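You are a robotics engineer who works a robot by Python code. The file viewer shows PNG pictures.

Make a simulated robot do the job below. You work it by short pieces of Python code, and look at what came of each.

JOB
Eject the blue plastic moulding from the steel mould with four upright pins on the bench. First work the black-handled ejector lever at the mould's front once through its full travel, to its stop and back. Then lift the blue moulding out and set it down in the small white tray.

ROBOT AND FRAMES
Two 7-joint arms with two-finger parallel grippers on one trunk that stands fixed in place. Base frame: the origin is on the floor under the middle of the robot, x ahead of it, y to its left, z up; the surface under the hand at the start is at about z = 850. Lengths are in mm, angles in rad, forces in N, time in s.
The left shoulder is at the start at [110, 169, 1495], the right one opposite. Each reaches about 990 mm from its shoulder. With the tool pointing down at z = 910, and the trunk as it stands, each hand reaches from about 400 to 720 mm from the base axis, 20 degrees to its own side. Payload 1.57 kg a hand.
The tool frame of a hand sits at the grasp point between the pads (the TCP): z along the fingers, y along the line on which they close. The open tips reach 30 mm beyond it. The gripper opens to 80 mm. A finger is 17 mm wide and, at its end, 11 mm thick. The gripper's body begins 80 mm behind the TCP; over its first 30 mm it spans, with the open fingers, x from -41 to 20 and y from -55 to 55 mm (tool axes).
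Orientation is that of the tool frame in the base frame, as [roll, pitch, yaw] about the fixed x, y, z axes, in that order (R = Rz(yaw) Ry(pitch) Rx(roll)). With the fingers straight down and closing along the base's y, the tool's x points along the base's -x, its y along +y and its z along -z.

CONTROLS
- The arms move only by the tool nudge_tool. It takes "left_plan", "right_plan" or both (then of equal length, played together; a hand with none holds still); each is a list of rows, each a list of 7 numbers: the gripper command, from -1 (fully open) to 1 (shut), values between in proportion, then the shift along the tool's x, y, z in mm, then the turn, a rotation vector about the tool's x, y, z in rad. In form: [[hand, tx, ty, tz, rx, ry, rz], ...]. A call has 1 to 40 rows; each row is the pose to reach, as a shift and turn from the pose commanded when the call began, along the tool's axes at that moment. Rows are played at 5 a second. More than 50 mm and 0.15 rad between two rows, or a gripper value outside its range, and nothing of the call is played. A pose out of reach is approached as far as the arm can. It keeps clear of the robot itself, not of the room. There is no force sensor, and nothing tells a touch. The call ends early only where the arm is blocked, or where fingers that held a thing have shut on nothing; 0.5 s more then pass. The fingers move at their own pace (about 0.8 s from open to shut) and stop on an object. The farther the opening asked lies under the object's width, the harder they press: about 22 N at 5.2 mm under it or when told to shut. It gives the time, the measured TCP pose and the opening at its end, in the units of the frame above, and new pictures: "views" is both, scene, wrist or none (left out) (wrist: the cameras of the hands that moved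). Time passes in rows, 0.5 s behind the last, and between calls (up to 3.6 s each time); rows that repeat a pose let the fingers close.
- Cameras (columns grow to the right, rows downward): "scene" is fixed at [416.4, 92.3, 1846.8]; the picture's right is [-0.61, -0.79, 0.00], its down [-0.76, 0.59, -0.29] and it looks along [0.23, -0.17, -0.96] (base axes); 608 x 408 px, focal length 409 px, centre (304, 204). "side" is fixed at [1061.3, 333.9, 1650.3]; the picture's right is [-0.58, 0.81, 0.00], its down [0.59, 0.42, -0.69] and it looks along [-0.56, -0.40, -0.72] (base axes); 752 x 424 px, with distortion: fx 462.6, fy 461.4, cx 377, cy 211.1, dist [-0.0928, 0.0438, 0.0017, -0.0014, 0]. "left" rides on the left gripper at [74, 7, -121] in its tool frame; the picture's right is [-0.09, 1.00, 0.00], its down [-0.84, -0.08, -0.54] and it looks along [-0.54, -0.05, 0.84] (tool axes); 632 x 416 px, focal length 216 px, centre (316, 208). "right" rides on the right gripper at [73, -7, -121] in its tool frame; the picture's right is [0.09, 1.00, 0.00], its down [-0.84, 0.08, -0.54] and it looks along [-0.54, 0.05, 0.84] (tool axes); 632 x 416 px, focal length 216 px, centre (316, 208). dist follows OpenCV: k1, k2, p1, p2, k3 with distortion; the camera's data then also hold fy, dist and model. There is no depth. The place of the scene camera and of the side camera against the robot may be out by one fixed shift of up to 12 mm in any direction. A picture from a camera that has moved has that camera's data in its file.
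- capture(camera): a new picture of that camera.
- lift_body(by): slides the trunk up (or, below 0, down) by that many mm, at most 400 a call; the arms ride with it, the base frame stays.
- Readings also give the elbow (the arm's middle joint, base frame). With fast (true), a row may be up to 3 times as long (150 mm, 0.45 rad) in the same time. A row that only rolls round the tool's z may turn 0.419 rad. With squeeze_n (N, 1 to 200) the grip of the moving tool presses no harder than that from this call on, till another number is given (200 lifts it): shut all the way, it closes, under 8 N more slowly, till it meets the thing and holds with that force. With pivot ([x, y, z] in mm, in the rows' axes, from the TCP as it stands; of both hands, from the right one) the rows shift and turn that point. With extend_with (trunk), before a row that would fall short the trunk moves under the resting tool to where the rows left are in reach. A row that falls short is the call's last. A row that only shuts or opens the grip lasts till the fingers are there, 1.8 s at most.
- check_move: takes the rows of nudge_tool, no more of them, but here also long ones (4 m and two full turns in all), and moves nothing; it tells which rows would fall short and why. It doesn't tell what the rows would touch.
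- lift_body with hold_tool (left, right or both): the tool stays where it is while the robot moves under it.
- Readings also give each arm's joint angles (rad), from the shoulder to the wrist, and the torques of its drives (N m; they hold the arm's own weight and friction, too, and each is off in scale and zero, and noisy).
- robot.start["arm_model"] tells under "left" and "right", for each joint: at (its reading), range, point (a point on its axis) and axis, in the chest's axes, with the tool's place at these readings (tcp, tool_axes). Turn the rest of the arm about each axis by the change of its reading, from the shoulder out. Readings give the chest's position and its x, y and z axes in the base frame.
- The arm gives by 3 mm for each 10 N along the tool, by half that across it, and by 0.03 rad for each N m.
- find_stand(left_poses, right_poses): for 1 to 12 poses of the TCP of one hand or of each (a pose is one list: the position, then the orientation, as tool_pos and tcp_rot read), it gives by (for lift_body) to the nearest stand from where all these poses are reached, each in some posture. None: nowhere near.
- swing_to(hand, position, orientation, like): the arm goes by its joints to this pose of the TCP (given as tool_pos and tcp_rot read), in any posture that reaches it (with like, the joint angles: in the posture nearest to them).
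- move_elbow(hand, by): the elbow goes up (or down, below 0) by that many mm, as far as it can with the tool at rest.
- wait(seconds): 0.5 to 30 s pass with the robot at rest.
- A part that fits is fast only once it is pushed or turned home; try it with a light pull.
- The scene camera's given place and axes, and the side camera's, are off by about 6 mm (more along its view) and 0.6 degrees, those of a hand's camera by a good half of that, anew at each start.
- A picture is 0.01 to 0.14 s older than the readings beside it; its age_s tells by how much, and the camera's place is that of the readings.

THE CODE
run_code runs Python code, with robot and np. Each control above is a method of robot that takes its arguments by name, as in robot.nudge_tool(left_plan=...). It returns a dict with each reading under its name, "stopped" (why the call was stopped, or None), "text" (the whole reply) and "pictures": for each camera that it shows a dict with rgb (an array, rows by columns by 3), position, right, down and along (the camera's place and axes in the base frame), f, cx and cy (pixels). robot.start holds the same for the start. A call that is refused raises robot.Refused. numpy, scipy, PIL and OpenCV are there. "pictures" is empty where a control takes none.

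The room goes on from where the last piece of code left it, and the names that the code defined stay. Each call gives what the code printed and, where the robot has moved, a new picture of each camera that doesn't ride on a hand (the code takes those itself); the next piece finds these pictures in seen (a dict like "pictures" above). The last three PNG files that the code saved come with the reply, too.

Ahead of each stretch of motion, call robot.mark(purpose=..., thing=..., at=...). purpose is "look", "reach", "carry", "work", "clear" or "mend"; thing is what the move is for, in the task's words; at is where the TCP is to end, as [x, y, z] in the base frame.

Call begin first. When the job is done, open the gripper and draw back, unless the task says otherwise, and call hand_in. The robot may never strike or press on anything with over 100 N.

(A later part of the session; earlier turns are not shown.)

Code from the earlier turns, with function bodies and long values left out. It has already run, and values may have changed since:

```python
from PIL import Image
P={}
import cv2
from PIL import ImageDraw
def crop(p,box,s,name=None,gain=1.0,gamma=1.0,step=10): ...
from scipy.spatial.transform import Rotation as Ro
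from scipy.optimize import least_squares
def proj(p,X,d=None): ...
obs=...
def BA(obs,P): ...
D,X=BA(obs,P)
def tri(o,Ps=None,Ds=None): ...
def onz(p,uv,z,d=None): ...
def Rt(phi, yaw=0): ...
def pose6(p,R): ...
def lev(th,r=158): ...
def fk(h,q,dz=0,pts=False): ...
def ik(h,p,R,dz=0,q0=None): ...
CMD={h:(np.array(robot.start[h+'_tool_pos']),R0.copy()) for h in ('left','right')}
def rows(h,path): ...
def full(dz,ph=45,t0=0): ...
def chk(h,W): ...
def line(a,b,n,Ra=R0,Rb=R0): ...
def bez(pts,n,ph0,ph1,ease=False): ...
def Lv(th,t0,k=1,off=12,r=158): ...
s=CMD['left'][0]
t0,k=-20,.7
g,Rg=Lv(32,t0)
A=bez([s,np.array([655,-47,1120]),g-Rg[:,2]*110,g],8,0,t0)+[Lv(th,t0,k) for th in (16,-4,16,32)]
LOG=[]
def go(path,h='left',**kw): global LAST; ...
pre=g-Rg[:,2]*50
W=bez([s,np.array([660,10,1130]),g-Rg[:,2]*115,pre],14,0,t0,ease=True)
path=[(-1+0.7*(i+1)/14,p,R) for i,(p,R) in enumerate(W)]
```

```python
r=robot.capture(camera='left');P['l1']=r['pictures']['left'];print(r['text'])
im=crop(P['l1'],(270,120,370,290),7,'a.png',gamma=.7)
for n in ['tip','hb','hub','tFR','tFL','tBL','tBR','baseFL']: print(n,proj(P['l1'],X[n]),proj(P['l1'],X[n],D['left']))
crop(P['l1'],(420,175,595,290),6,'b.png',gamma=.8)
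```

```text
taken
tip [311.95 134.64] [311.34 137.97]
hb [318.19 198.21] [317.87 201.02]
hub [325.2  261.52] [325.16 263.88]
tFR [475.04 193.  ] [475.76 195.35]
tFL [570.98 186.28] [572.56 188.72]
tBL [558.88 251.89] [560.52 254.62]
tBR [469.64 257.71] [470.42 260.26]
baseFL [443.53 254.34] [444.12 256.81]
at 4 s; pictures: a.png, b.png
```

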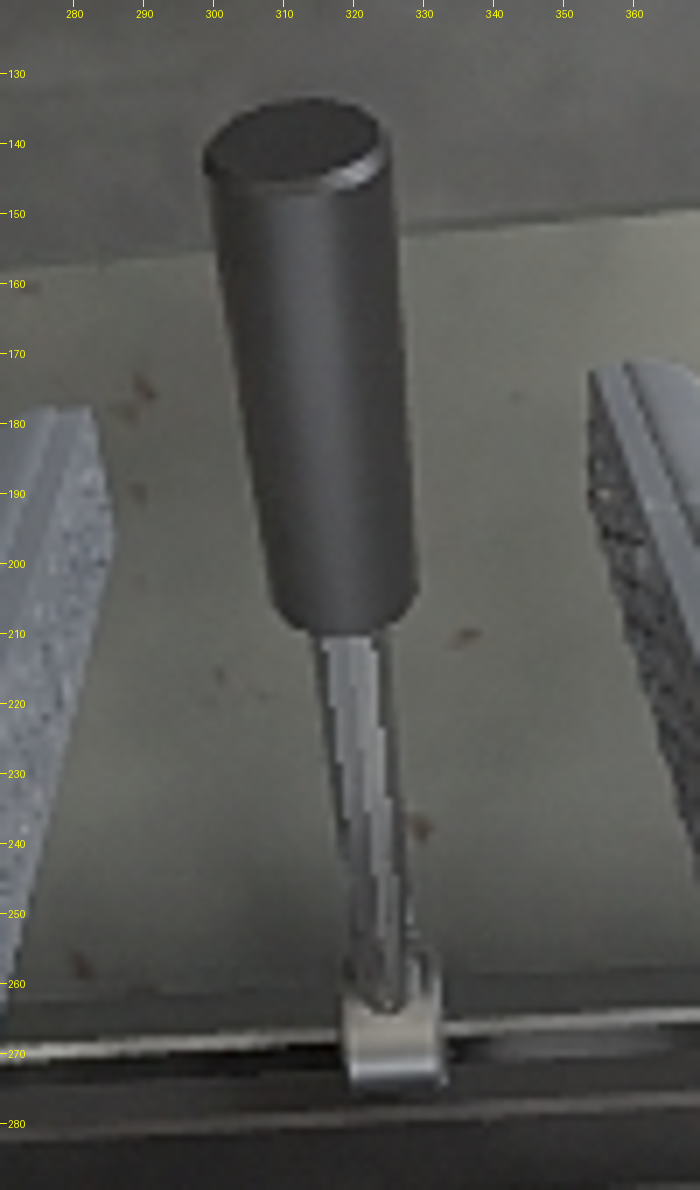

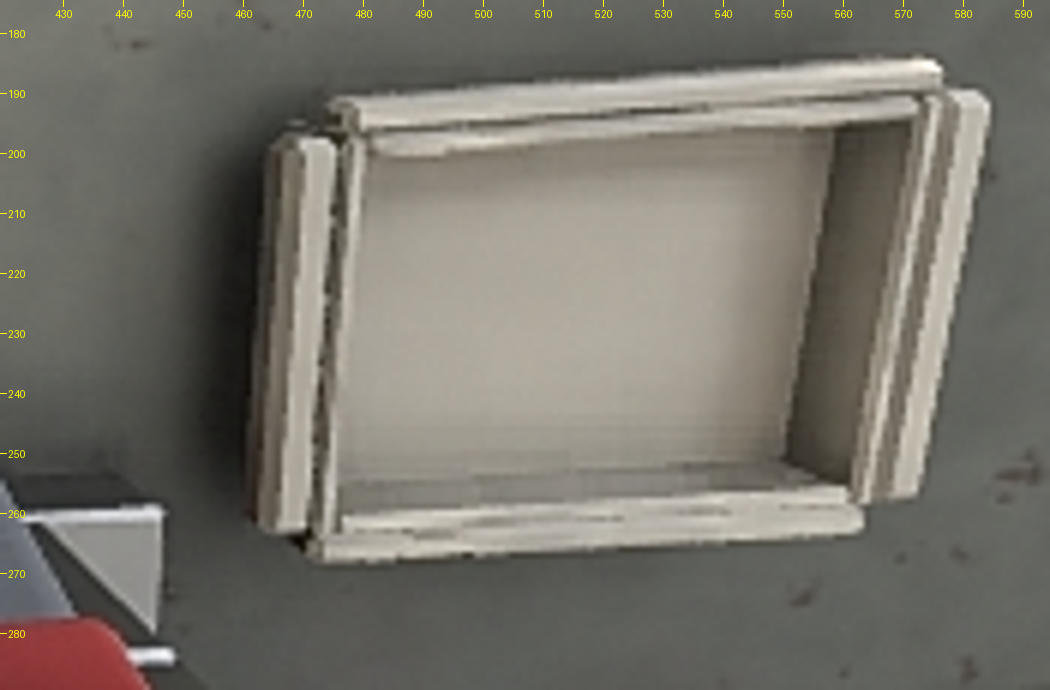

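```python
for n,uv in dict(tip=(311.7,140.3),hb=(318.6,203),hub=(325.5,265.5),tFR=(477.5,197.5),tFL=(576,190.5),tBL=(563,258),tBR=(473,263),baseFL=(446,259.5)).items(): obs[n]['l1']=uv
def fam(c): return 'left' if c[0]=='l' else 'right' if c[0]=='r' else 'scene' if c.startswith('sc') else 'side'
def dw(p,e):
    M=np.array([p['right'],p['down'],p['along']]).T; return np.r_[M@e[:3],M@e[3:]]
def BA2(obs,P,show=True):
    cams=['left','right','scene','side']; names=list(obs); views=sorted({c for o in obs.values() for c in o})
    def res(z):
        r=[]
        E={c:z[6*i:6*i+6] for i,c in enumerate(cams)}
        for c in cams:
            s=(7,0.0105) if c in('scene','side') else (2.5,0.006)
            r+=list(E[c][:3]/s[0])+list(E[c][3:]/s[1])
        XX=z[24:].reshape(-1,3)
        for c in views:
            idx=[j for j,n in enumerate(names) if c in obs[n]]
            r+=list(((np.atleast_2d(proj(P[c],XX[idx],dw(P[c],E[fam(c)])))-np.array([obs[names[j]][c] for j in idx]))/0.6).ravel())
        return np.array(r)
    z0=np.r_[np.zeros(24),np.concatenate([X.get(n,[800,0,950.]) for n in names])]
    s=least_squares(res,z0,x_scale='jac')
    E={c:s.x[6*i:6*i+6] for i,c in enumerate(cams)}
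    XX={n:s.x[24+3*j:][:3] for j,n in enumerate(names)}
    for c in cams: print(c,E[c][:3],np.degrees(E[c][3:]))
    for n in names: print(n,XX[n],{c:np.round(proj(P[c],XX[n],dw(P[c],E[fam(c)]))-uv,1).tolist() for c,uv in obs[n].items()} if show else '')
    return E,XX
obs['sp1']=dict(left=(184.7,131.7),right=(425,132.5),scene=(272.3,203.5),l1=(329.5,238))
obs['sp2']=dict(left=(156,88.5),right=(429,87.5),side=(349,270.7))
obs['sp3']=dict(left=(252,140),right=(479,152),scene=(224.7,225.7))
E,X=BA2(obs,P)
v=X['tip']-X['hub'];print(np.linalg.norm(v),np.degrees(np.arctan2(v[2],-v[0])))
```

```text
left [ 0.44 -2.26  1.49] [ 0.05 -0.45 -0.43]
right [0.06 4.38 2.77] [-0.41  0.02  0.19]
scene [ 6.38 -0.25  3.  ] [-0.3   0.78  0.67]
side [ 4.08 -5.28  9.21] [-0.01 -0.2  -0.29]
tip [546.28 -47.86 997.66] {'left': [-0.1, 0.1], 'right': [-0.0, 0.0], 'scene': [0.4, -0.2], 'side': [-0.2, 0.3], 'l1': [0.3, -0.2]}
hb [603.92 -48.09 961.45] {'left': [0.1, 0.0], 'right': [0.2, 0.2], 'scene': [0.5, 0.4], 'side': [-0.3, 0.1], 'l1': [-0.0, 0.0]}
hub [705.43 -47.8  899.17] {'left': [-0.1, -0.7], 'right': [-0.2, 0.6], 'scene': [-0.1, 0.1], 'l1': [0.1, 0.1]}
pFL [ 749.51   72.62 1066.5 ] {'scene': [-0.5, -0.0], 'side': [0.1, 0.3], 'left': [-0.4, -0.2]}
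pFR [ 750.37 -168.06 1065.89] {'scene': [0.1, 0.4], 'side': [-0.3, -0.6], 'left': [0.3, 0.1]}
pBR [ 949.12 -167.32 1066.55] {'scene': [0.3, 0.6], 'side': [-0.0, 0.6], 'left': [-0.4, 0.4]}
pBL [ 948.78   73.12 1067.2 ] {'scene': [-0.2, 0.4], 'side': [-0.3, -0.1]}
sL [722.14  30.84 995.54] {'scene': [-0.1, -0.5], 'side': [0.8, -0.4], 'left': [0.1, 0.2], 'right': [-0.4, -0.1]}
sR [ 722.28 -128.36  994.52] {'scene': [-0.2, 0.0], 'side': [0.6, 0.8], 'left': [-0.6, 0.1], 'right': [-0.2, 0.1]}
cFL [786.75  30.4  997.1 ] {'scene': [0.0, -0.1], 'side': [0.0, 0.0]}
cFR [ 788.63 -125.48  996.02] {'scene': [-0.2, 0.1], 'side': [0.0, 0.5], 'left': [-0.4, -0.0]}
baseFL [721.34 130.72 869.35] {'scene': [-0.8, -0.5], 'side': [-0.1, -0.1], 'left': [-0.1, -0.4], 'l1': [-0.1, -0.2]}
baseFR [ 723.39 -228.61  863.58] {'scene': [0.2, 0.2], 'right': [-0.0, 0.2]}
boltFL [759.76 117.49 877.77] {'scene': [-0.2, 0.2], 'side': [-0.1, 0.0], 'left': [-0.1, -0.0]}
tFR [630.38 169.14 869.1 ] {'side': [0.2, 0.1], 'scene': [-0.2, -0.0], 'left': [-0.3, 0.5], 'right': [-0.2, -0.5], 'l1': [0.2, -0.1]}
tFL [630.45 295.73 870.59] {'side': [-0.4, -0.2], 'scene': [0.1, 0.0], 'left': [0.6, -0.5], 'right': [-0.0, 0.1], 'l1': [-0.1, 0.4]}
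tBL [728.47 296.38 869.46] {'side': [0.4, 0.0], 'scene': [0.4, 0.0], 'left': [-0.3, 0.4], 'right': [-0.3, 0.5], 'l1': [0.2, -0.4]}
tBR [728.5  168.46 871.04] {'side': [-0.2, 0.1], 'scene': [-0.1, 0.1], 'left': [0.2, 0.8], 'right': [0.6, -0.6], 'l1': [-0.4, -0.1]}
mFR [ 820.62  -69.02 1006.18] {'side': [0.1, -0.6], 'scene': [0.4, -0.6], 'left': [0.8, -0.0]}
mFL [ 820.6   -23.84 1005.65] {'side': [0.6, 0.6], 'scene': [0.2, -0.4], 'left': [-0.5, 0.1]}
mBL [ 879.01  -25.98 1003.43] {'side': [-0.2, -0.1], 'scene': [-0.1, 0.2]}
mBR [ 877.94  -68.18 1008.79] {'side': [-0.4, -1.1], 'scene': [-0.0, -0.5], 'left': [1.2, -0.3]}
sp1 [683.75 -40.76 848.68] {'left': [0.3, 0.2], 'right': [0.5, 0.3], 'scene': [0.0, -0.1], 'l1': [-0.6, -0.4]}
sp2 [606.69 -62.26 846.7 ] {'left': [0.1, -0.1], 'right': [0.1, -0.0], 'side': [-0.4, -0.0]}
sp3 [711.77  86.43 846.85] {'left': [0.2, 0.4], 'right': [0.1, -0.3], 'scene': [0.3, -0.1]}
187.1632839793844 31.751071164370067
at 4 s; pictures: none, as the robot has not moved
```

```python
HUB=np.array([705.5,-47.7,898.8])
g,Rg=Lv(31.8,t0,k,r=160)
p0=CMD['left'][0]
path=[(-0.3,p0+(g-p0)*u,Rg) for u in (.25,.6,.88,1)]+[(1,g,Rg)]
robot.mark(purpose='reach',thing='black-handled ejector lever',at=g.tolist())
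r=go(path)
P['l2']=r['pictures']['left']; crop(P['l2'],(0,0,632,416),2,'a.png',gamma=.7,step=20)
print(chk('left',[Lv(th,t0,k,r=160) for th in (28,24,20,16,12,8,4,0,-4,-8,8,32)]))
```

```text
t: 6.3
left_tool_pos: [572.3, -49.8, 995.1]
left_tcp_rot: [-3.138, -0.348, -3.142]
left_gripper_width: 20.8
left_joint angles: [-0.192, 0.571, -0.129, -0.127, 0.185, -0.504, 0.401]
left_joint torques: [1.54, 13.91, 2.07, 1.08, -0.65, -0.74, 0.15]
left_elbow: [507.7, 25.4, 1341.0]
right_tool_pos: [662.0, -264.8, 1165.4]
right_tcp_rot: [3.14, -0.003, 3.14]
right_gripper_width: 80.1
right_joint angles: [0.979, 0.595, -0.525, 0.061, 0.201, -0.639, 0.133]
right_joint torques: [-0.12, 6.92, 1.55, 4.89, -0.03, -0.16, -0.04]
right_elbow: [463.5, -290.4, 1409.9]
left joints allow a turn about the tool's z of: [3.491, -2.618]
trunk travel left (down, up): [-809.0, 81.0]
chest position: [4.7, -1.8, 1408.9]
chest axes: [[1.0, -0.0001, -0.0033], [0.0001, 1.0, 0.0015], [0.0033, -0.0015, 1.0]]
stopped None err [-1.29 -2.1   0.7 ] [-0.19  0.08  0.05]
every row is in reach
at 6 s; pictures: scene, side, a.png
```

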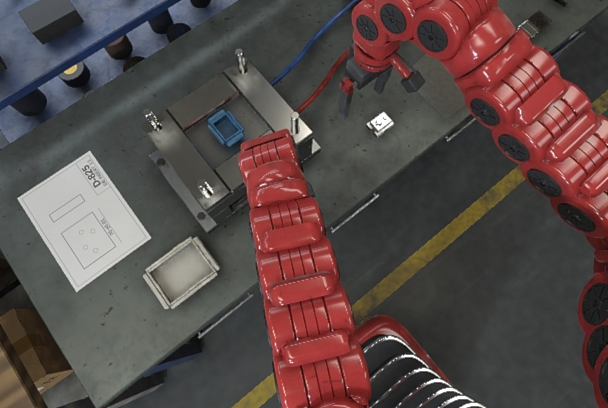

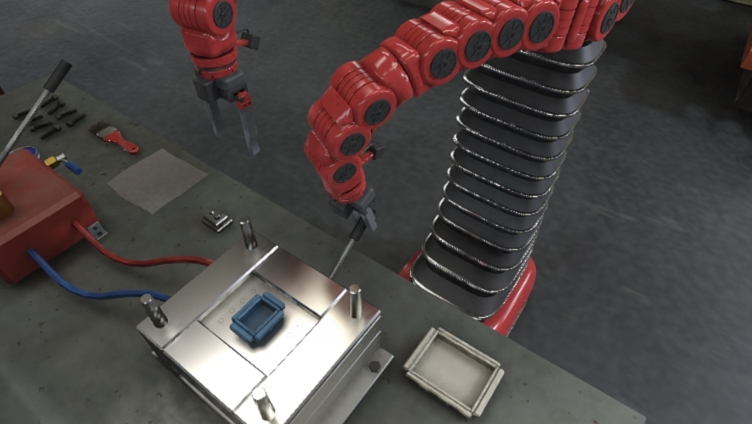

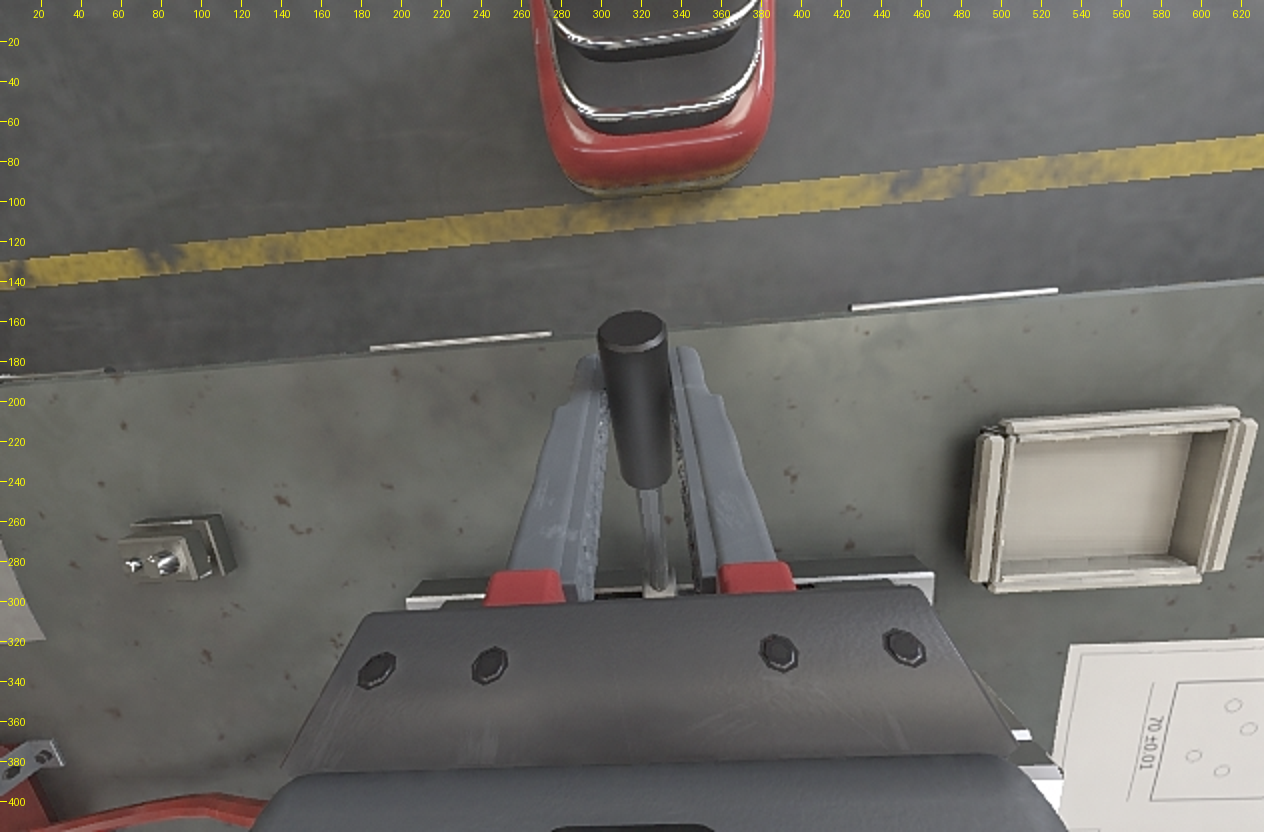

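```python
HUB[1]=-49
P['side0']=seen['side'];P['scene0']=seen['scene']
def state(r):
    Rm=Ro.from_euler('xyz',r['left_tcp_rot']).as_matrix(); c=np.array(r['left_tool_pos'])+Rm[:,2]*12-HUB
    return np.degrees(np.arctan2(c[2],-c[0])),np.hypot(c[0],c[2])
def arc(a,b,step=2.5):
    n=max(2,int(np.ceil(abs(a-b)/step))); return [(1,)+Lv(th,t0,k,r=160.5) for th in np.linspace(a,b,n+1)[1:]]
print(state(LAST))
robot.mark(purpose='work',thing='black-handled ejector lever',at=Lv(0,t0,k,r=160.5)[0].tolist())
r=go(arc(31.8,22)); TH=22; print(state(r))
if state(r)[0]-TH<1.5:
    r=go(arc(22,13)); TH=13; print(state(r))
P['l3']=r['pictures']['left']; crop(P['l3'],(0,0,632,416),2,'a.png',gamma=.7,step=20)
sd=robot.capture(camera='side')['pictures']['side']
W=Image.new('RGB',(1440,720));W.paste(crop(P['side0'],(215,185,395,365),4),(0,0));W.paste(crop(sd,(215,185,395,365),4),(720,0));W.save('b.png')
```

```text
(np.float64(31.76822173558139), np.float64(161.48513406435902))
t: 7.5
left_tool_pos: [560.9, -49.9, 974.8]
left_tcp_rot: [-3.14, -0.22, -3.14]
left_gripper_width: 20.8
left_joint angles: [-0.202, 0.63, -0.171, -0.25, 0.244, -0.36, 0.38]
left_joint torques: [-1.51, 1.0, -0.31, -8.1, 0.36, -2.28, 0.23]
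left_elbow: [492.0, 9.2, 1365.6]
right_tool_pos: [661.9, -264.9, 1164.3]
right_tcp_rot: [3.14, -0.003, 3.14]
right_gripper_width: 80.1
right_joint angles: [0.979, 0.595, -0.525, 0.061, 0.201, -0.639, 0.131]
right_joint torques: [-0.51, 7.25, 1.58, 4.81, 0.02, -0.08, 0.06]
right_elbow: [463.4, -290.8, 1405.6]
left joints allow a turn about the tool's z of: [3.491, -2.618]
trunk travel left (down, up): [-809.0, 81.0]
chest position: [4.7, -1.2, 1409.6]
chest axes: [[1.0, 0.0, -0.0031], [0.0, 1.0, 0.0012], [0.0031, -0.0012, 1.0]]
stopped None err [ 1.51 -0.9   4.18] [-0.09 -0.39  0.11]
(np.float64(23.59051167447148), np.float64(160.6438860585688))
at 8 s; pictures: scene, side, a.png, b.png
```

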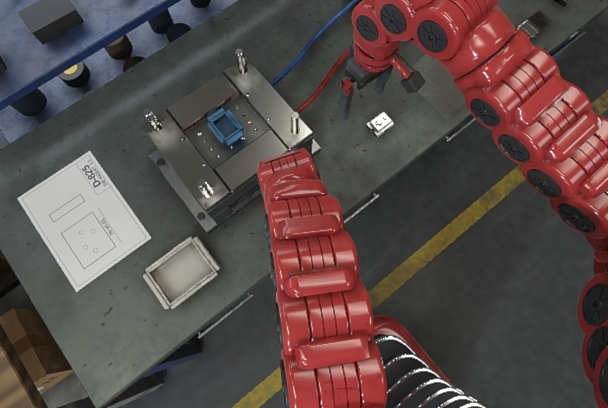

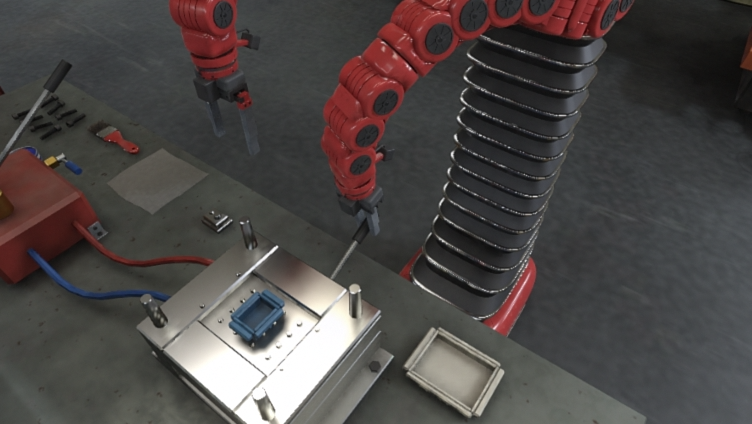

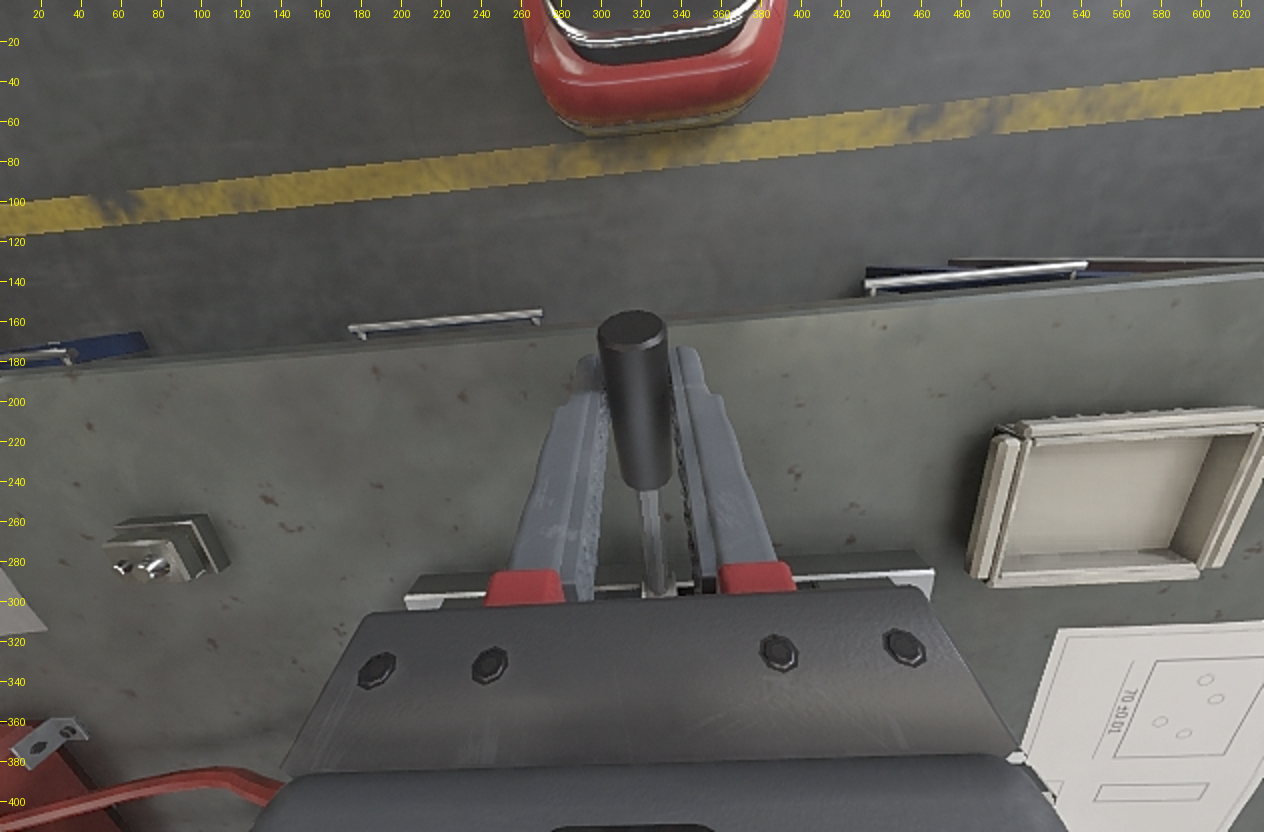

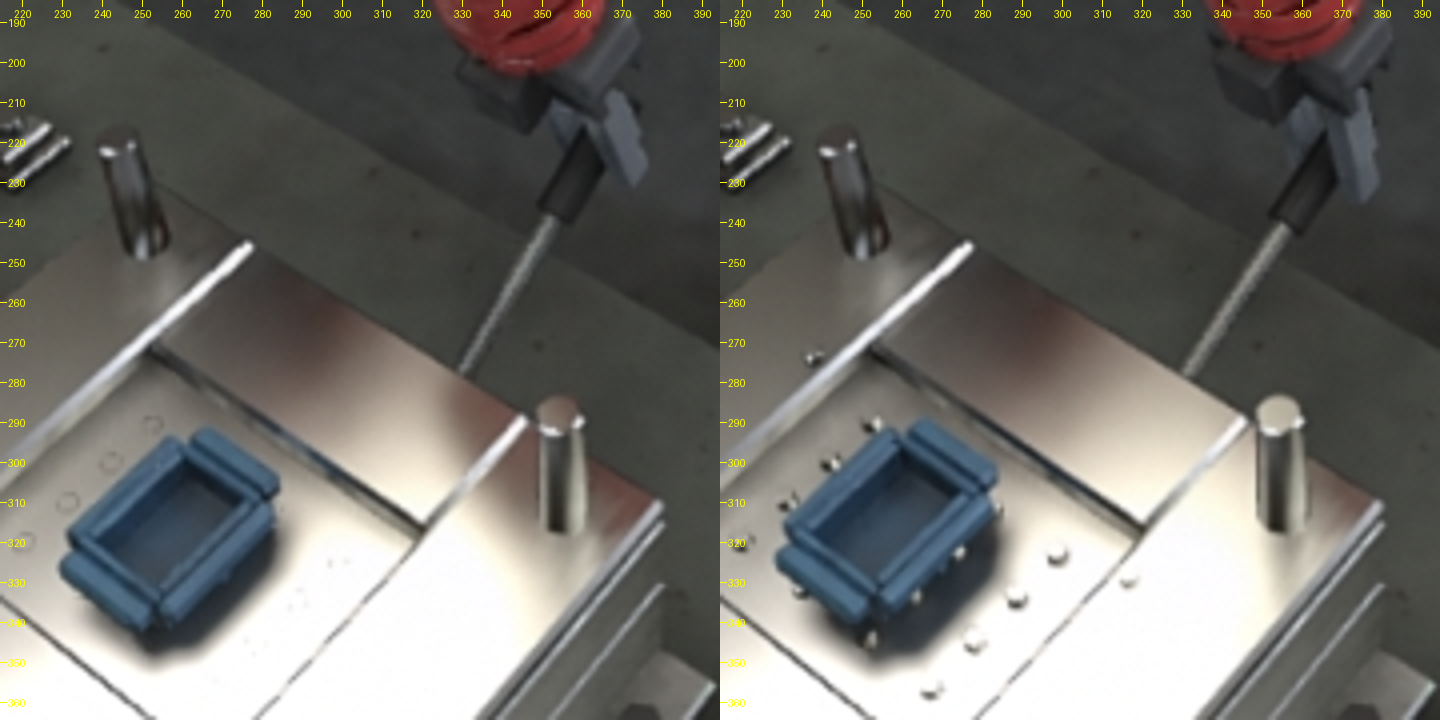

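```python
t=chk('left',[Lv(th,t0,k,r=160.5) for th in (20,16,12,8,4,0,-4,-8,8,32)]);print(t)
def look():
    global sd
    crop(LAST['pictures']['left'],(0,0,632,416),2,'a.png',gamma=.7,step=20)
    sd=robot.capture(camera='side')['pictures']['side']
    W=Image.new('RGB',(1440,720));W.paste(crop(P['side0'],(215,185,395,365),4),(0,0));W.paste(crop(sd,(215,185,395,365),4),(720,0));W.save('b.png')
if 'every row' in t:
    for th in (14,6):
        r=go(arc(TH,th)); TH=th; print('STATE',th,state(r))
        if r['stopped'] or state(r)[0]-TH>2.8: break
    look()
```

```text
every row is in reach
t: 8.8
left_tool_pos: [550.9, -50.3, 954.5]
left_tcp_rot: [3.14, -0.124, -3.14]
left_gripper_width: 20.8
left_joint angles: [-0.045, 0.642, -0.346, -0.278, 0.396, -0.291, 0.417]
left_joint torques: [0.14, -2.0, 0.41, -11.47, -0.15, -2.9, 0.26]
left_elbow: [471.1, 9.1, 1358.0]
right_tool_pos: [661.9, -264.8, 1164.4]
right_tcp_rot: [3.14, -0.003, 3.14]
right_gripper_width: 80.1
right_joint angles: [0.979, 0.595, -0.525, 0.059, 0.199, -0.637, 0.131]
right_joint torques: [-0.15, 7.33, 1.68, 5.22, -0.03, -0.11, 0.05]
right_elbow: [464.7, -292.1, 1408.2]
left joints allow a turn about the tool's z of: [3.665, -2.618]
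trunk travel left (down, up): [-809.0, 81.0]
chest position: [3.1, -2.1, 1411.2]
chest axes: [[1.0, -0.0001, -0.003], [0.0001, 1.0, 0.0013], [0.003, -0.0013, 1.0]]
stopped None err [-0.41 -1.3   4.97] [ 0.09 -0.3   0.08]
STATE 14 (np.float64(15.67239164675903), np.float64(162.11118177280798))
t: 10.2
left_tool_pos: [545.8, -49.3, 932.4]
left_tcp_rot: [-3.139, -0.021, -3.14]
left_gripper_width: 20.8
left_joint angles: [0.098, 0.646, -0.503, -0.281, 0.504, -0.241, 0.482]
left_joint torques: [2.02, 1.51, 2.52, -11.38, -0.72, -0.9, 0.2]
left_elbow: [450.7, 7.3, 1341.5]
right_tool_pos: [660.4, -264.3, 1166.4]
right_tcp_rot: [3.14, -0.001, 3.14]
right_gripper_width: 80.1
right_joint angles: [0.974, 0.595, -0.522, 0.059, 0.199, -0.637, 0.131]
right_joint torques: [-0.28, 7.57, 1.7, 5.25, -0.03, -0.1, 0.04]
right_elbow: [464.7, -292.1, 1408.2]
left joints allow a turn about the tool's z of: [3.665, -2.443]
trunk travel left (down, up): [-809.0, 81.0]
chest position: [3.3, -1.6, 1408.6]
chest axes: [[1.0, -0.0001, -0.002], [0.0001, 1.0, 0.0015], [0.002, -0.0015, 1.0]]
stopped None err [-0.46 -0.3   4.83] [-0.15 -0.6   0.1 ]
STATE 6 (np.float64(7.691675663723219), np.float64(161.40413937227882))
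at 10 s; pictures: scene, side, a.png, b.png
```

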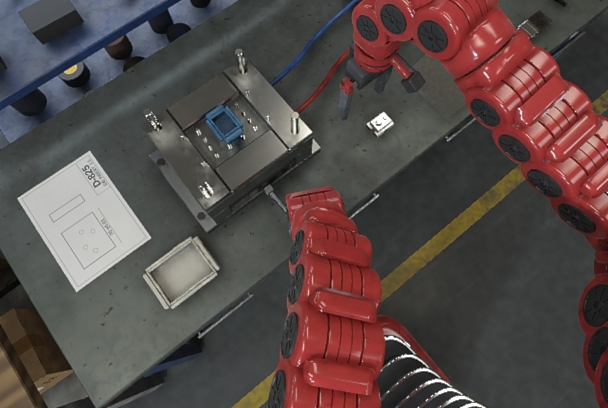

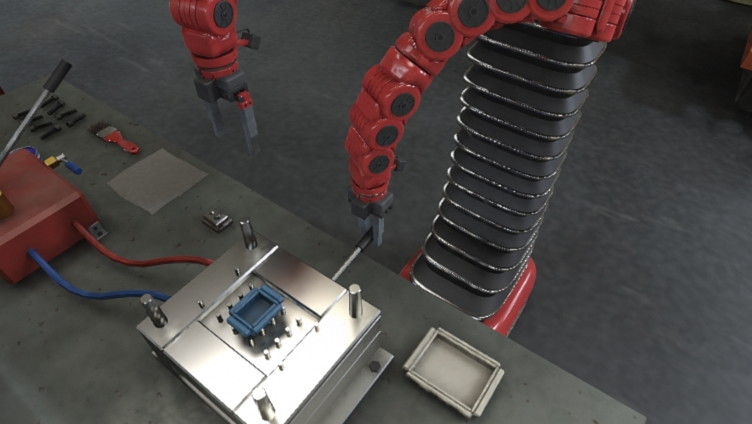

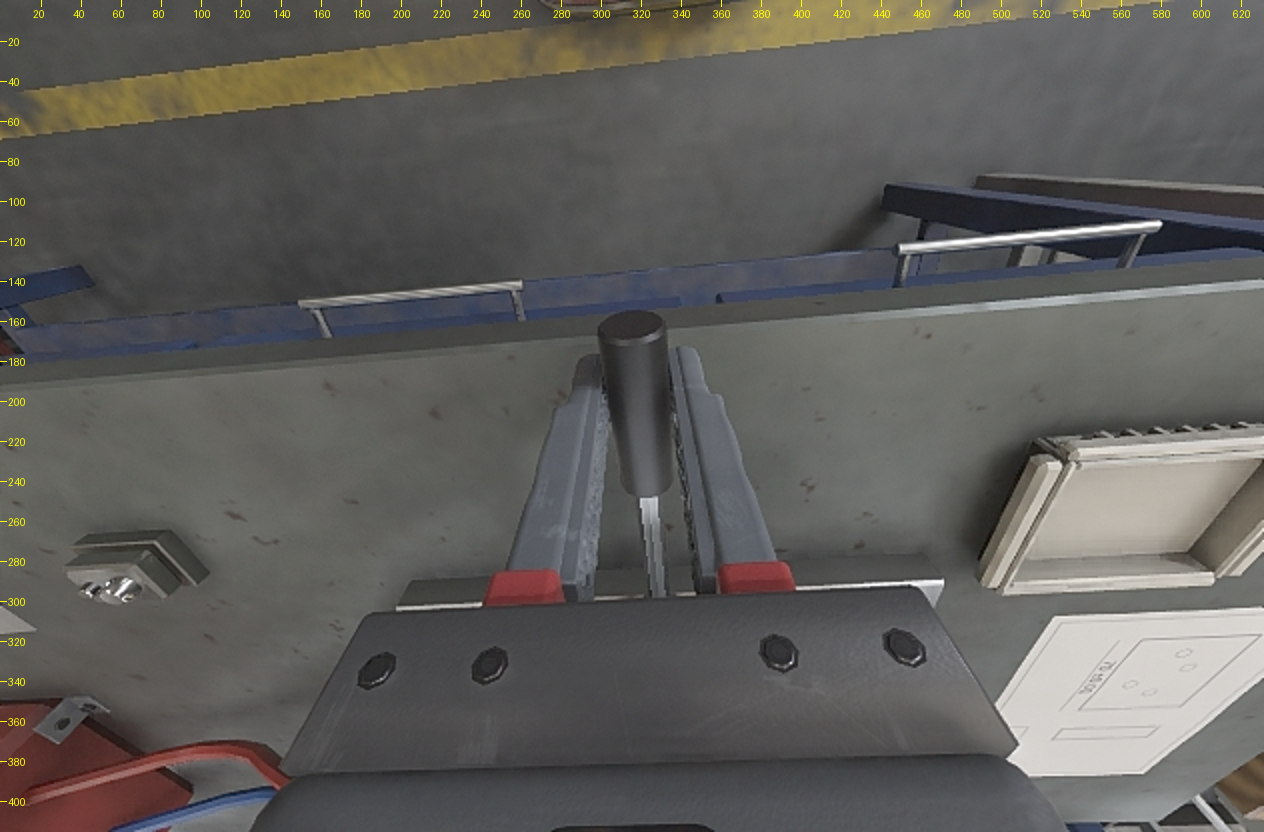

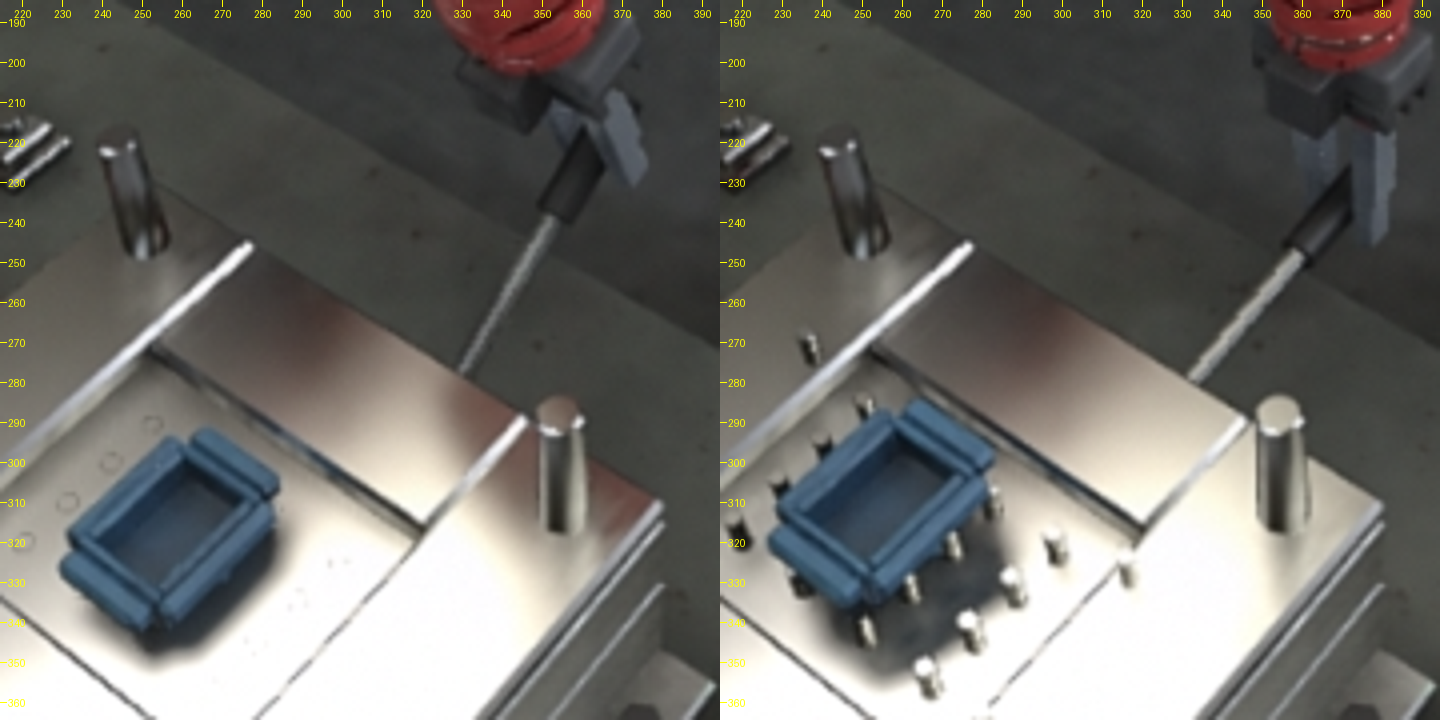

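```python
def Lw(th,r=160.5):
    R=Rt(min(t0+k*(32-th),-1.8)); return (lev(th,r)-R[:,2]*12,R)
def arc(a,b,step=2.5):
    n=max(2,int(np.ceil(abs(a-b)/step))); return [(1,)+Lw(th) for th in np.linspace(a,b,n+1)[1:]]
t=chk('left',[Lw(th) for th in (4,0,-4,-8,-11,8,32)]);print(t)
if 'every row' in t:
    for th in (0,-5,-9):
        r=go(arc(TH,th,2)); TH=th; print('STATE',th,state(r))
        if r['stopped'] or state(r)[0]-TH>2.6: break
    look()
```

```text
every row is in reach
t: 11.4
left_tool_pos: [543.4, -49.6, 915.6]
left_tcp_rot: [3.141, -0.025, -3.14]
left_gripper_width: 20.8
left_joint angles: [0.171, 0.613, -0.524, -0.25, 0.368, -0.253, 0.585]
left_joint torques: [-0.36, -2.65, 0.43, -11.68, -0.17, -1.77, 0.34]
left_elbow: [451.1, 19.4, 1321.4]
right_tool_pos: [660.4, -264.1, 1166.5]
right_tcp_rot: [-3.141, -0.001, 3.14]
right_gripper_width: 80.1
right_joint angles: [0.976, 0.595, -0.524, 0.061, 0.199, -0.637, 0.131]
right_joint torques: [-0.42, 7.48, 1.64, 4.86, -0.02, -0.13, 0.0]
right_elbow: [464.7, -292.1, 1408.2]
left joints allow a turn about the tool's z of: [3.665, -2.443]
trunk travel left (down, up): [-809.0, 81.0]
chest position: [3.5, -1.1, 1408.8]
chest axes: [[1.0, 0.0, -0.0021], [0.0, 1.0, 0.0011], [0.0021, -0.0011, 1.0]]
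stopped None err [-1.98 -0.6   4.81] [ 0.03 -0.37  0.09]
STATE 0 (np.float64(1.6943011924424503), np.float64(162.47101101728126))
t: 12.6
left_tool_pos: [546.8, -49.5, 904.9]
left_tcp_rot: [-3.139, -0.03, -3.14]
left_gripper_width: 20.9
left_joint angles: [0.241, 0.578, -0.538, -0.213, 0.225, -0.276, 0.67]
left_joint torques: [0.39, -5.33, 1.56, -15.42, -0.71, -0.36, 0.28]
left_elbow: [454.1, 32.8, 1302.8]
right_tool_pos: [662.3, -263.7, 1165.4]
right_tcp_rot: [-3.141, -0.001, 3.14]
right_gripper_width: 80.1
right_joint angles: [0.969, 0.595, -0.52, 0.059, 0.199, -0.637, 0.129]
right_joint torques: [-0.05, 7.48, 2.01, 4.72, 0.0, -0.09, 0.06]
right_elbow: [466.7, -290.6, 1410.4]
left joints allow a turn about the tool's z of: [3.665, -2.443]
trunk travel left (down, up): [-809.0, 81.0]
chest position: [2.2, -1.4, 1409.1]
chest axes: [[1.0, -0.0001, -0.0015], [0.0001, 1.0, 0.0008], [0.0015, -0.0008, 1.0]]
stopped None err [ 0.81 -0.5   8.09] [-0.15 -0.08  0.1 ]
STATE -5 (np.float64(-2.122338470640153), np.float64(159.16907981127204))
at 13 s; pictures: scene, side, a.png, b.png
```

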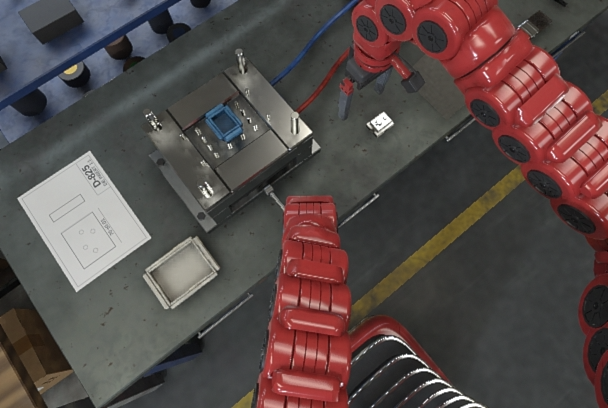

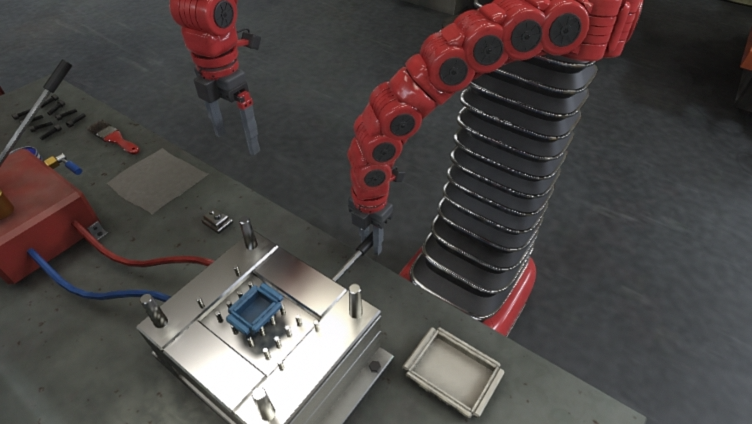

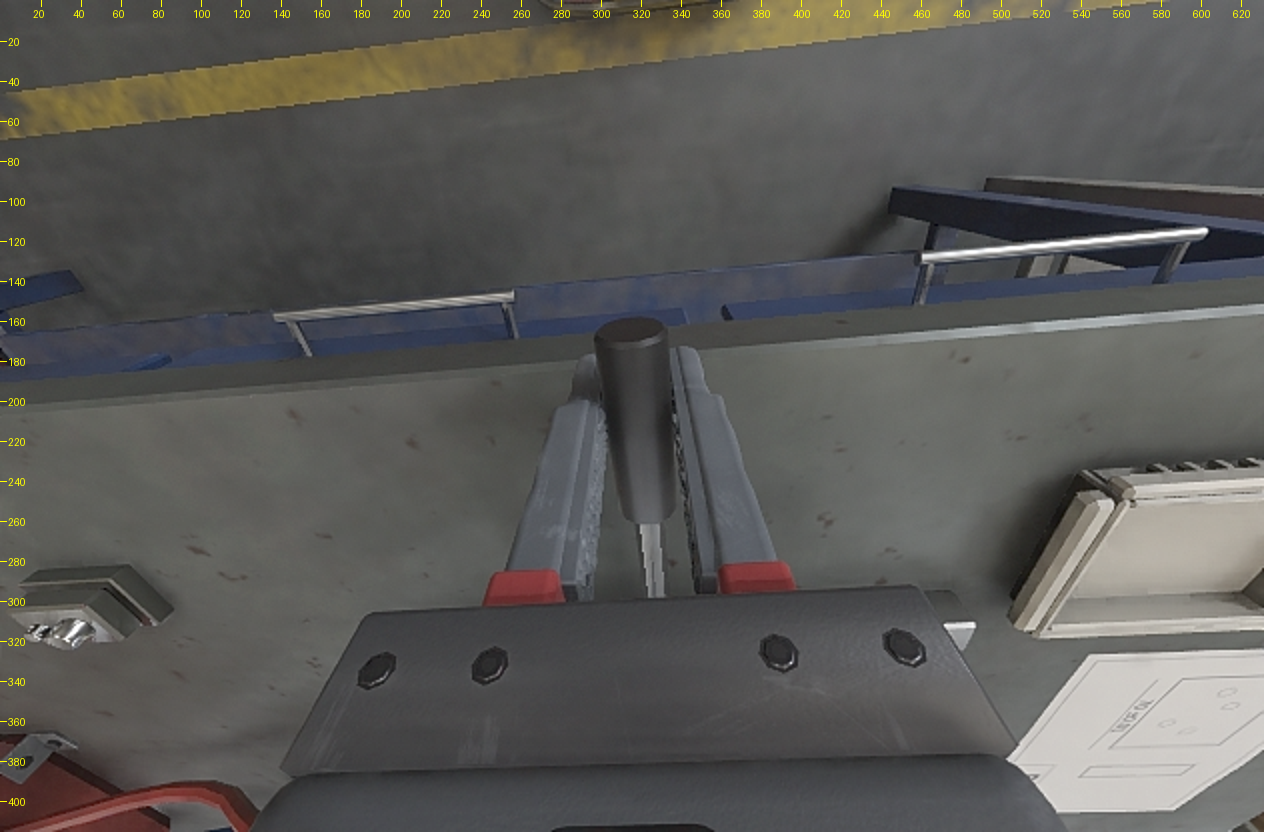

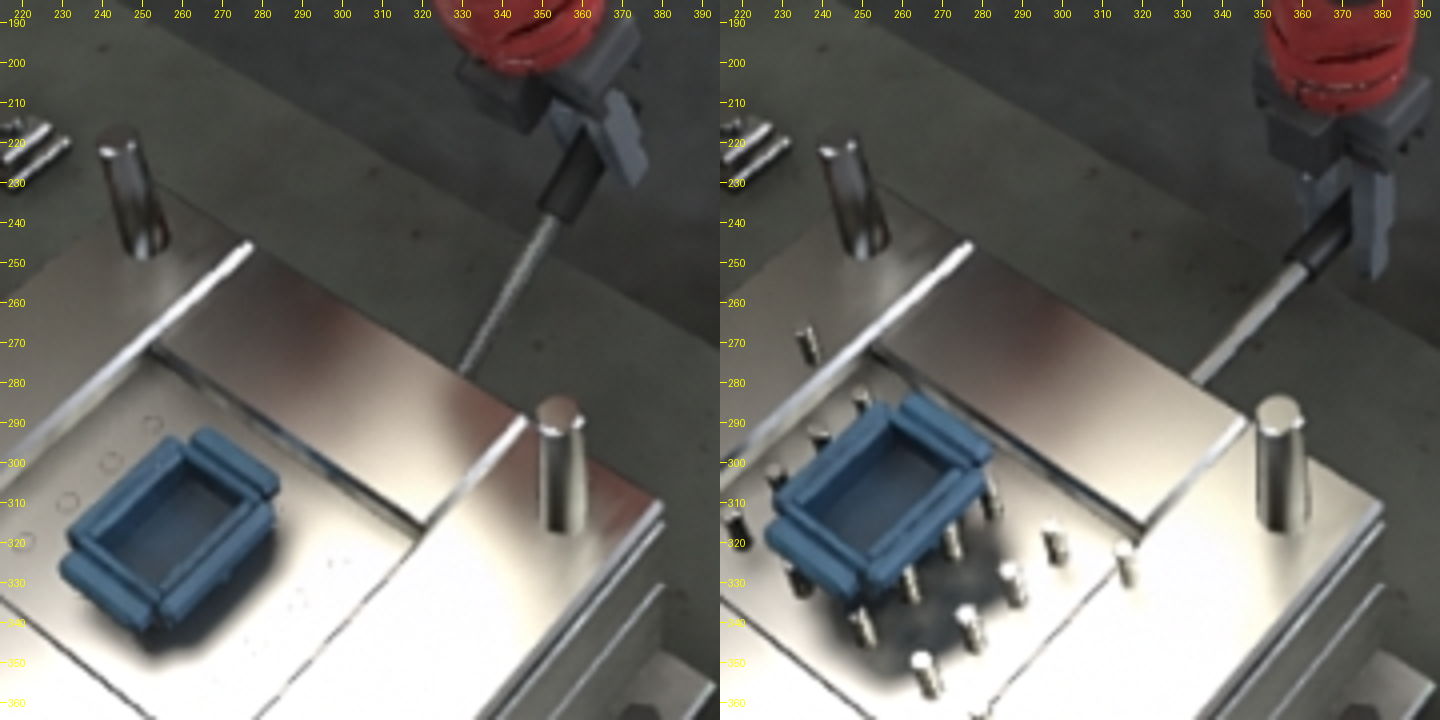

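```python
pics=[l['pictures']['left'] for l in LOG[-4:]]
W=Image.new('RGB',(4*360,840))
for i,p in enumerate(pics):
    im=crop(p,(290,140,350,280),6,gamma=.6);d=ImageDraw.Draw(im)
    for th in ((16,14,18),(8,6,10),(2,0,4),(2,0,4,-2))[i]:
        for rr in (187.2,119.1):
            u,v=proj(p,lev(th,rr),dw(p,E['left'])); x,y=(u-290+.5)*6,(v-140+.5)*6
            d.ellipse([x-2,y-2,x+2,y+2],fill='red'); d.text((x+5,y-5),str(th),fill='cyan')
    W.paste(im,(360*i,0))
W.save('a.png')
# side camera: handle base on the lever's circle
im=crop(sd,(325,225,385,285),14,gamma=.7);d=ImageDraw.Draw(im)
for th in (32,16,8,4,2,0,-2,-6):
    u,v=proj(sd,lev(th,119.1)+[0,1,0],dw(sd,E['side'])); x,y=(u-325+.5)*14,(v-225+.5)*14
    d.ellipse([x-2,y-2,x+2,y+2],fill='red'); d.text((x+5,y-5),str(th),fill='cyan')
im.save('b.png')
for p in [LOG[1]['pictures']['left']]+pics:
    gimg=p['rgb'].astype(float).mean(2); print(np.round(gimg[168,293:338]).astype(int))
```

```text
[50 50 51 49 58 32 14 16 27 29 28 27 28 28 27 28 28 28 27 28 28 28 28 28 29 28 31 27 29 29 28 28 27 21 25 82 81 67 61 43 54 88 82 81 82]
[ 56  54  53  54  57  38  13  15  16  19  24  24  23  23  24  23  24  24  23  23  23  24  24  24  23  23  23  22  20  17  18  41  82 102  87  76  61
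  51  23  27  41  73  67  67  67]
[57 57 58 57 58 54 23 17 20 20 23 24 24 23 22 22 23 24 23 23 22 23 23 21 22 21 20 21 44 62 91 88 87 84 80 77 63 29 29 33 44 69 63 67 66]
[37 37 37 37 40 42 25 19 19 16 16 16 23 27 29 31 32 35 35 36 36 36 35 33 36 38 41 42 41 33 33 33 30 30 28 28 28 29 29 31 37 42 41 41 41]
[38 38 38 42 20 12 16 25 24 24 23 23 23 23 23 22 22 22 23 23 23 23 23 23 24 21 23 23 22 21 18 19 19 38 50 48 40 37 35 33 34 41 40 41 40]
at 13 s; pictures: a.png, b.png
```

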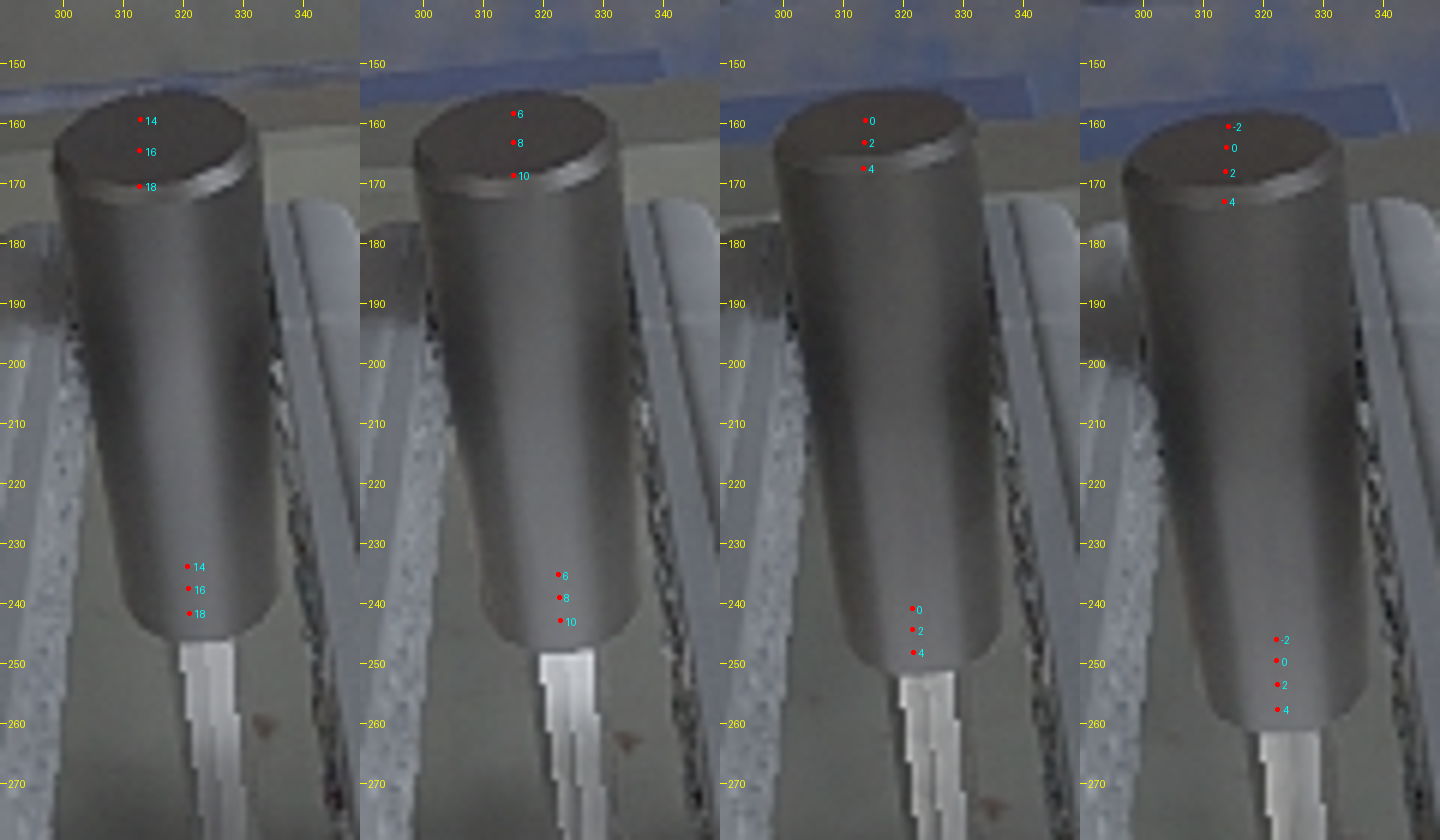

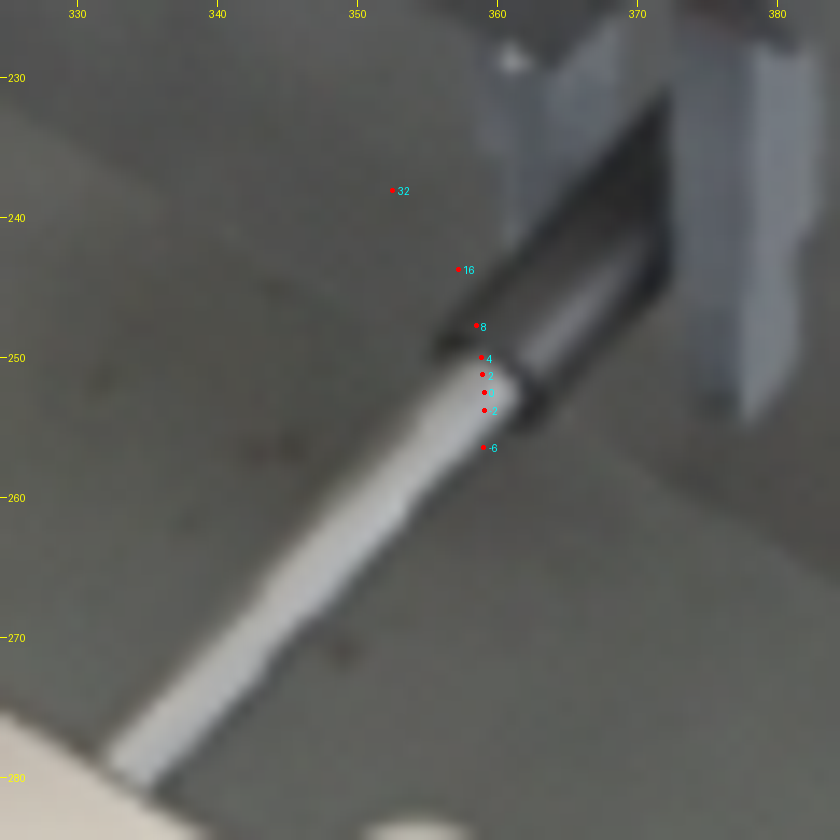

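```python
def bluec(p,box):
    a=p['rgb'].astype(float)[box[1]:box[3],box[0]:box[2]]
    m=((a[...,2]-a[...,0])>22)&(a[...,2]>1.35*a[...,0])
    m=cv2.morphologyEx(m.astype(np.uint8),cv2.MORPH_OPEN,np.ones((2,2),np.uint8))
    pts=np.argwhere(m)[:,::-1].astype(np.float32); h=cv2.convexHull(pts);M=cv2.moments(h)
    return np.array([M['m10']/M['m00']+box[0],M['m01']/M['m00']+box[1]])
c0=bluec(P['side0'],(220,275,295,350));c1=bluec(sd,(220,275,295,350));print(c0,c1,c1-c0)
for dz in (18,20,22,25,28): print(dz,proj(sd,[850,-47,1003+dz])-proj(sd,[850,-47,1003]))
rp=robot.capture(camera='right')['pictures']['right']
im=crop(rp,(400,20,560,180),6,gamma=.6);d=ImageDraw.Draw(im)
for th in (31.75,16,8,4,2,0,-2,-6):
    u,v=proj(rp,lev(th,119.1)+[0,1,0],dw(rp,E['right'])); x,y=(u-400+.5)*6,(v-20+.5)*6
    d.ellipse([x-2,y-2,x+2,y+2],fill='red'); d.text((x-3,y+5),str(th),fill='cyan')
im.save('a.png')
def Lb(th,r=160,off=1.5):
    R=Rt(np.interp(th,[1.7,31.8],[-1.8,-17])); return (lev(th,r)-R[:,2]*off,R)
print(chk('left',[Lb(th) for th in np.linspace(1.7,31.8,12)]))
```

```text
[258.73 318.27] [255.54 309.39] [-3.2  -8.88]
18 [-2.1  -6.01]
20 [-2.34 -6.69]
22 [-2.58 -7.38]
25 [-2.94 -8.41]
28 [-3.3  -9.45]
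every row is in reach
at 13 s; pictures: scene, side, a.png
```

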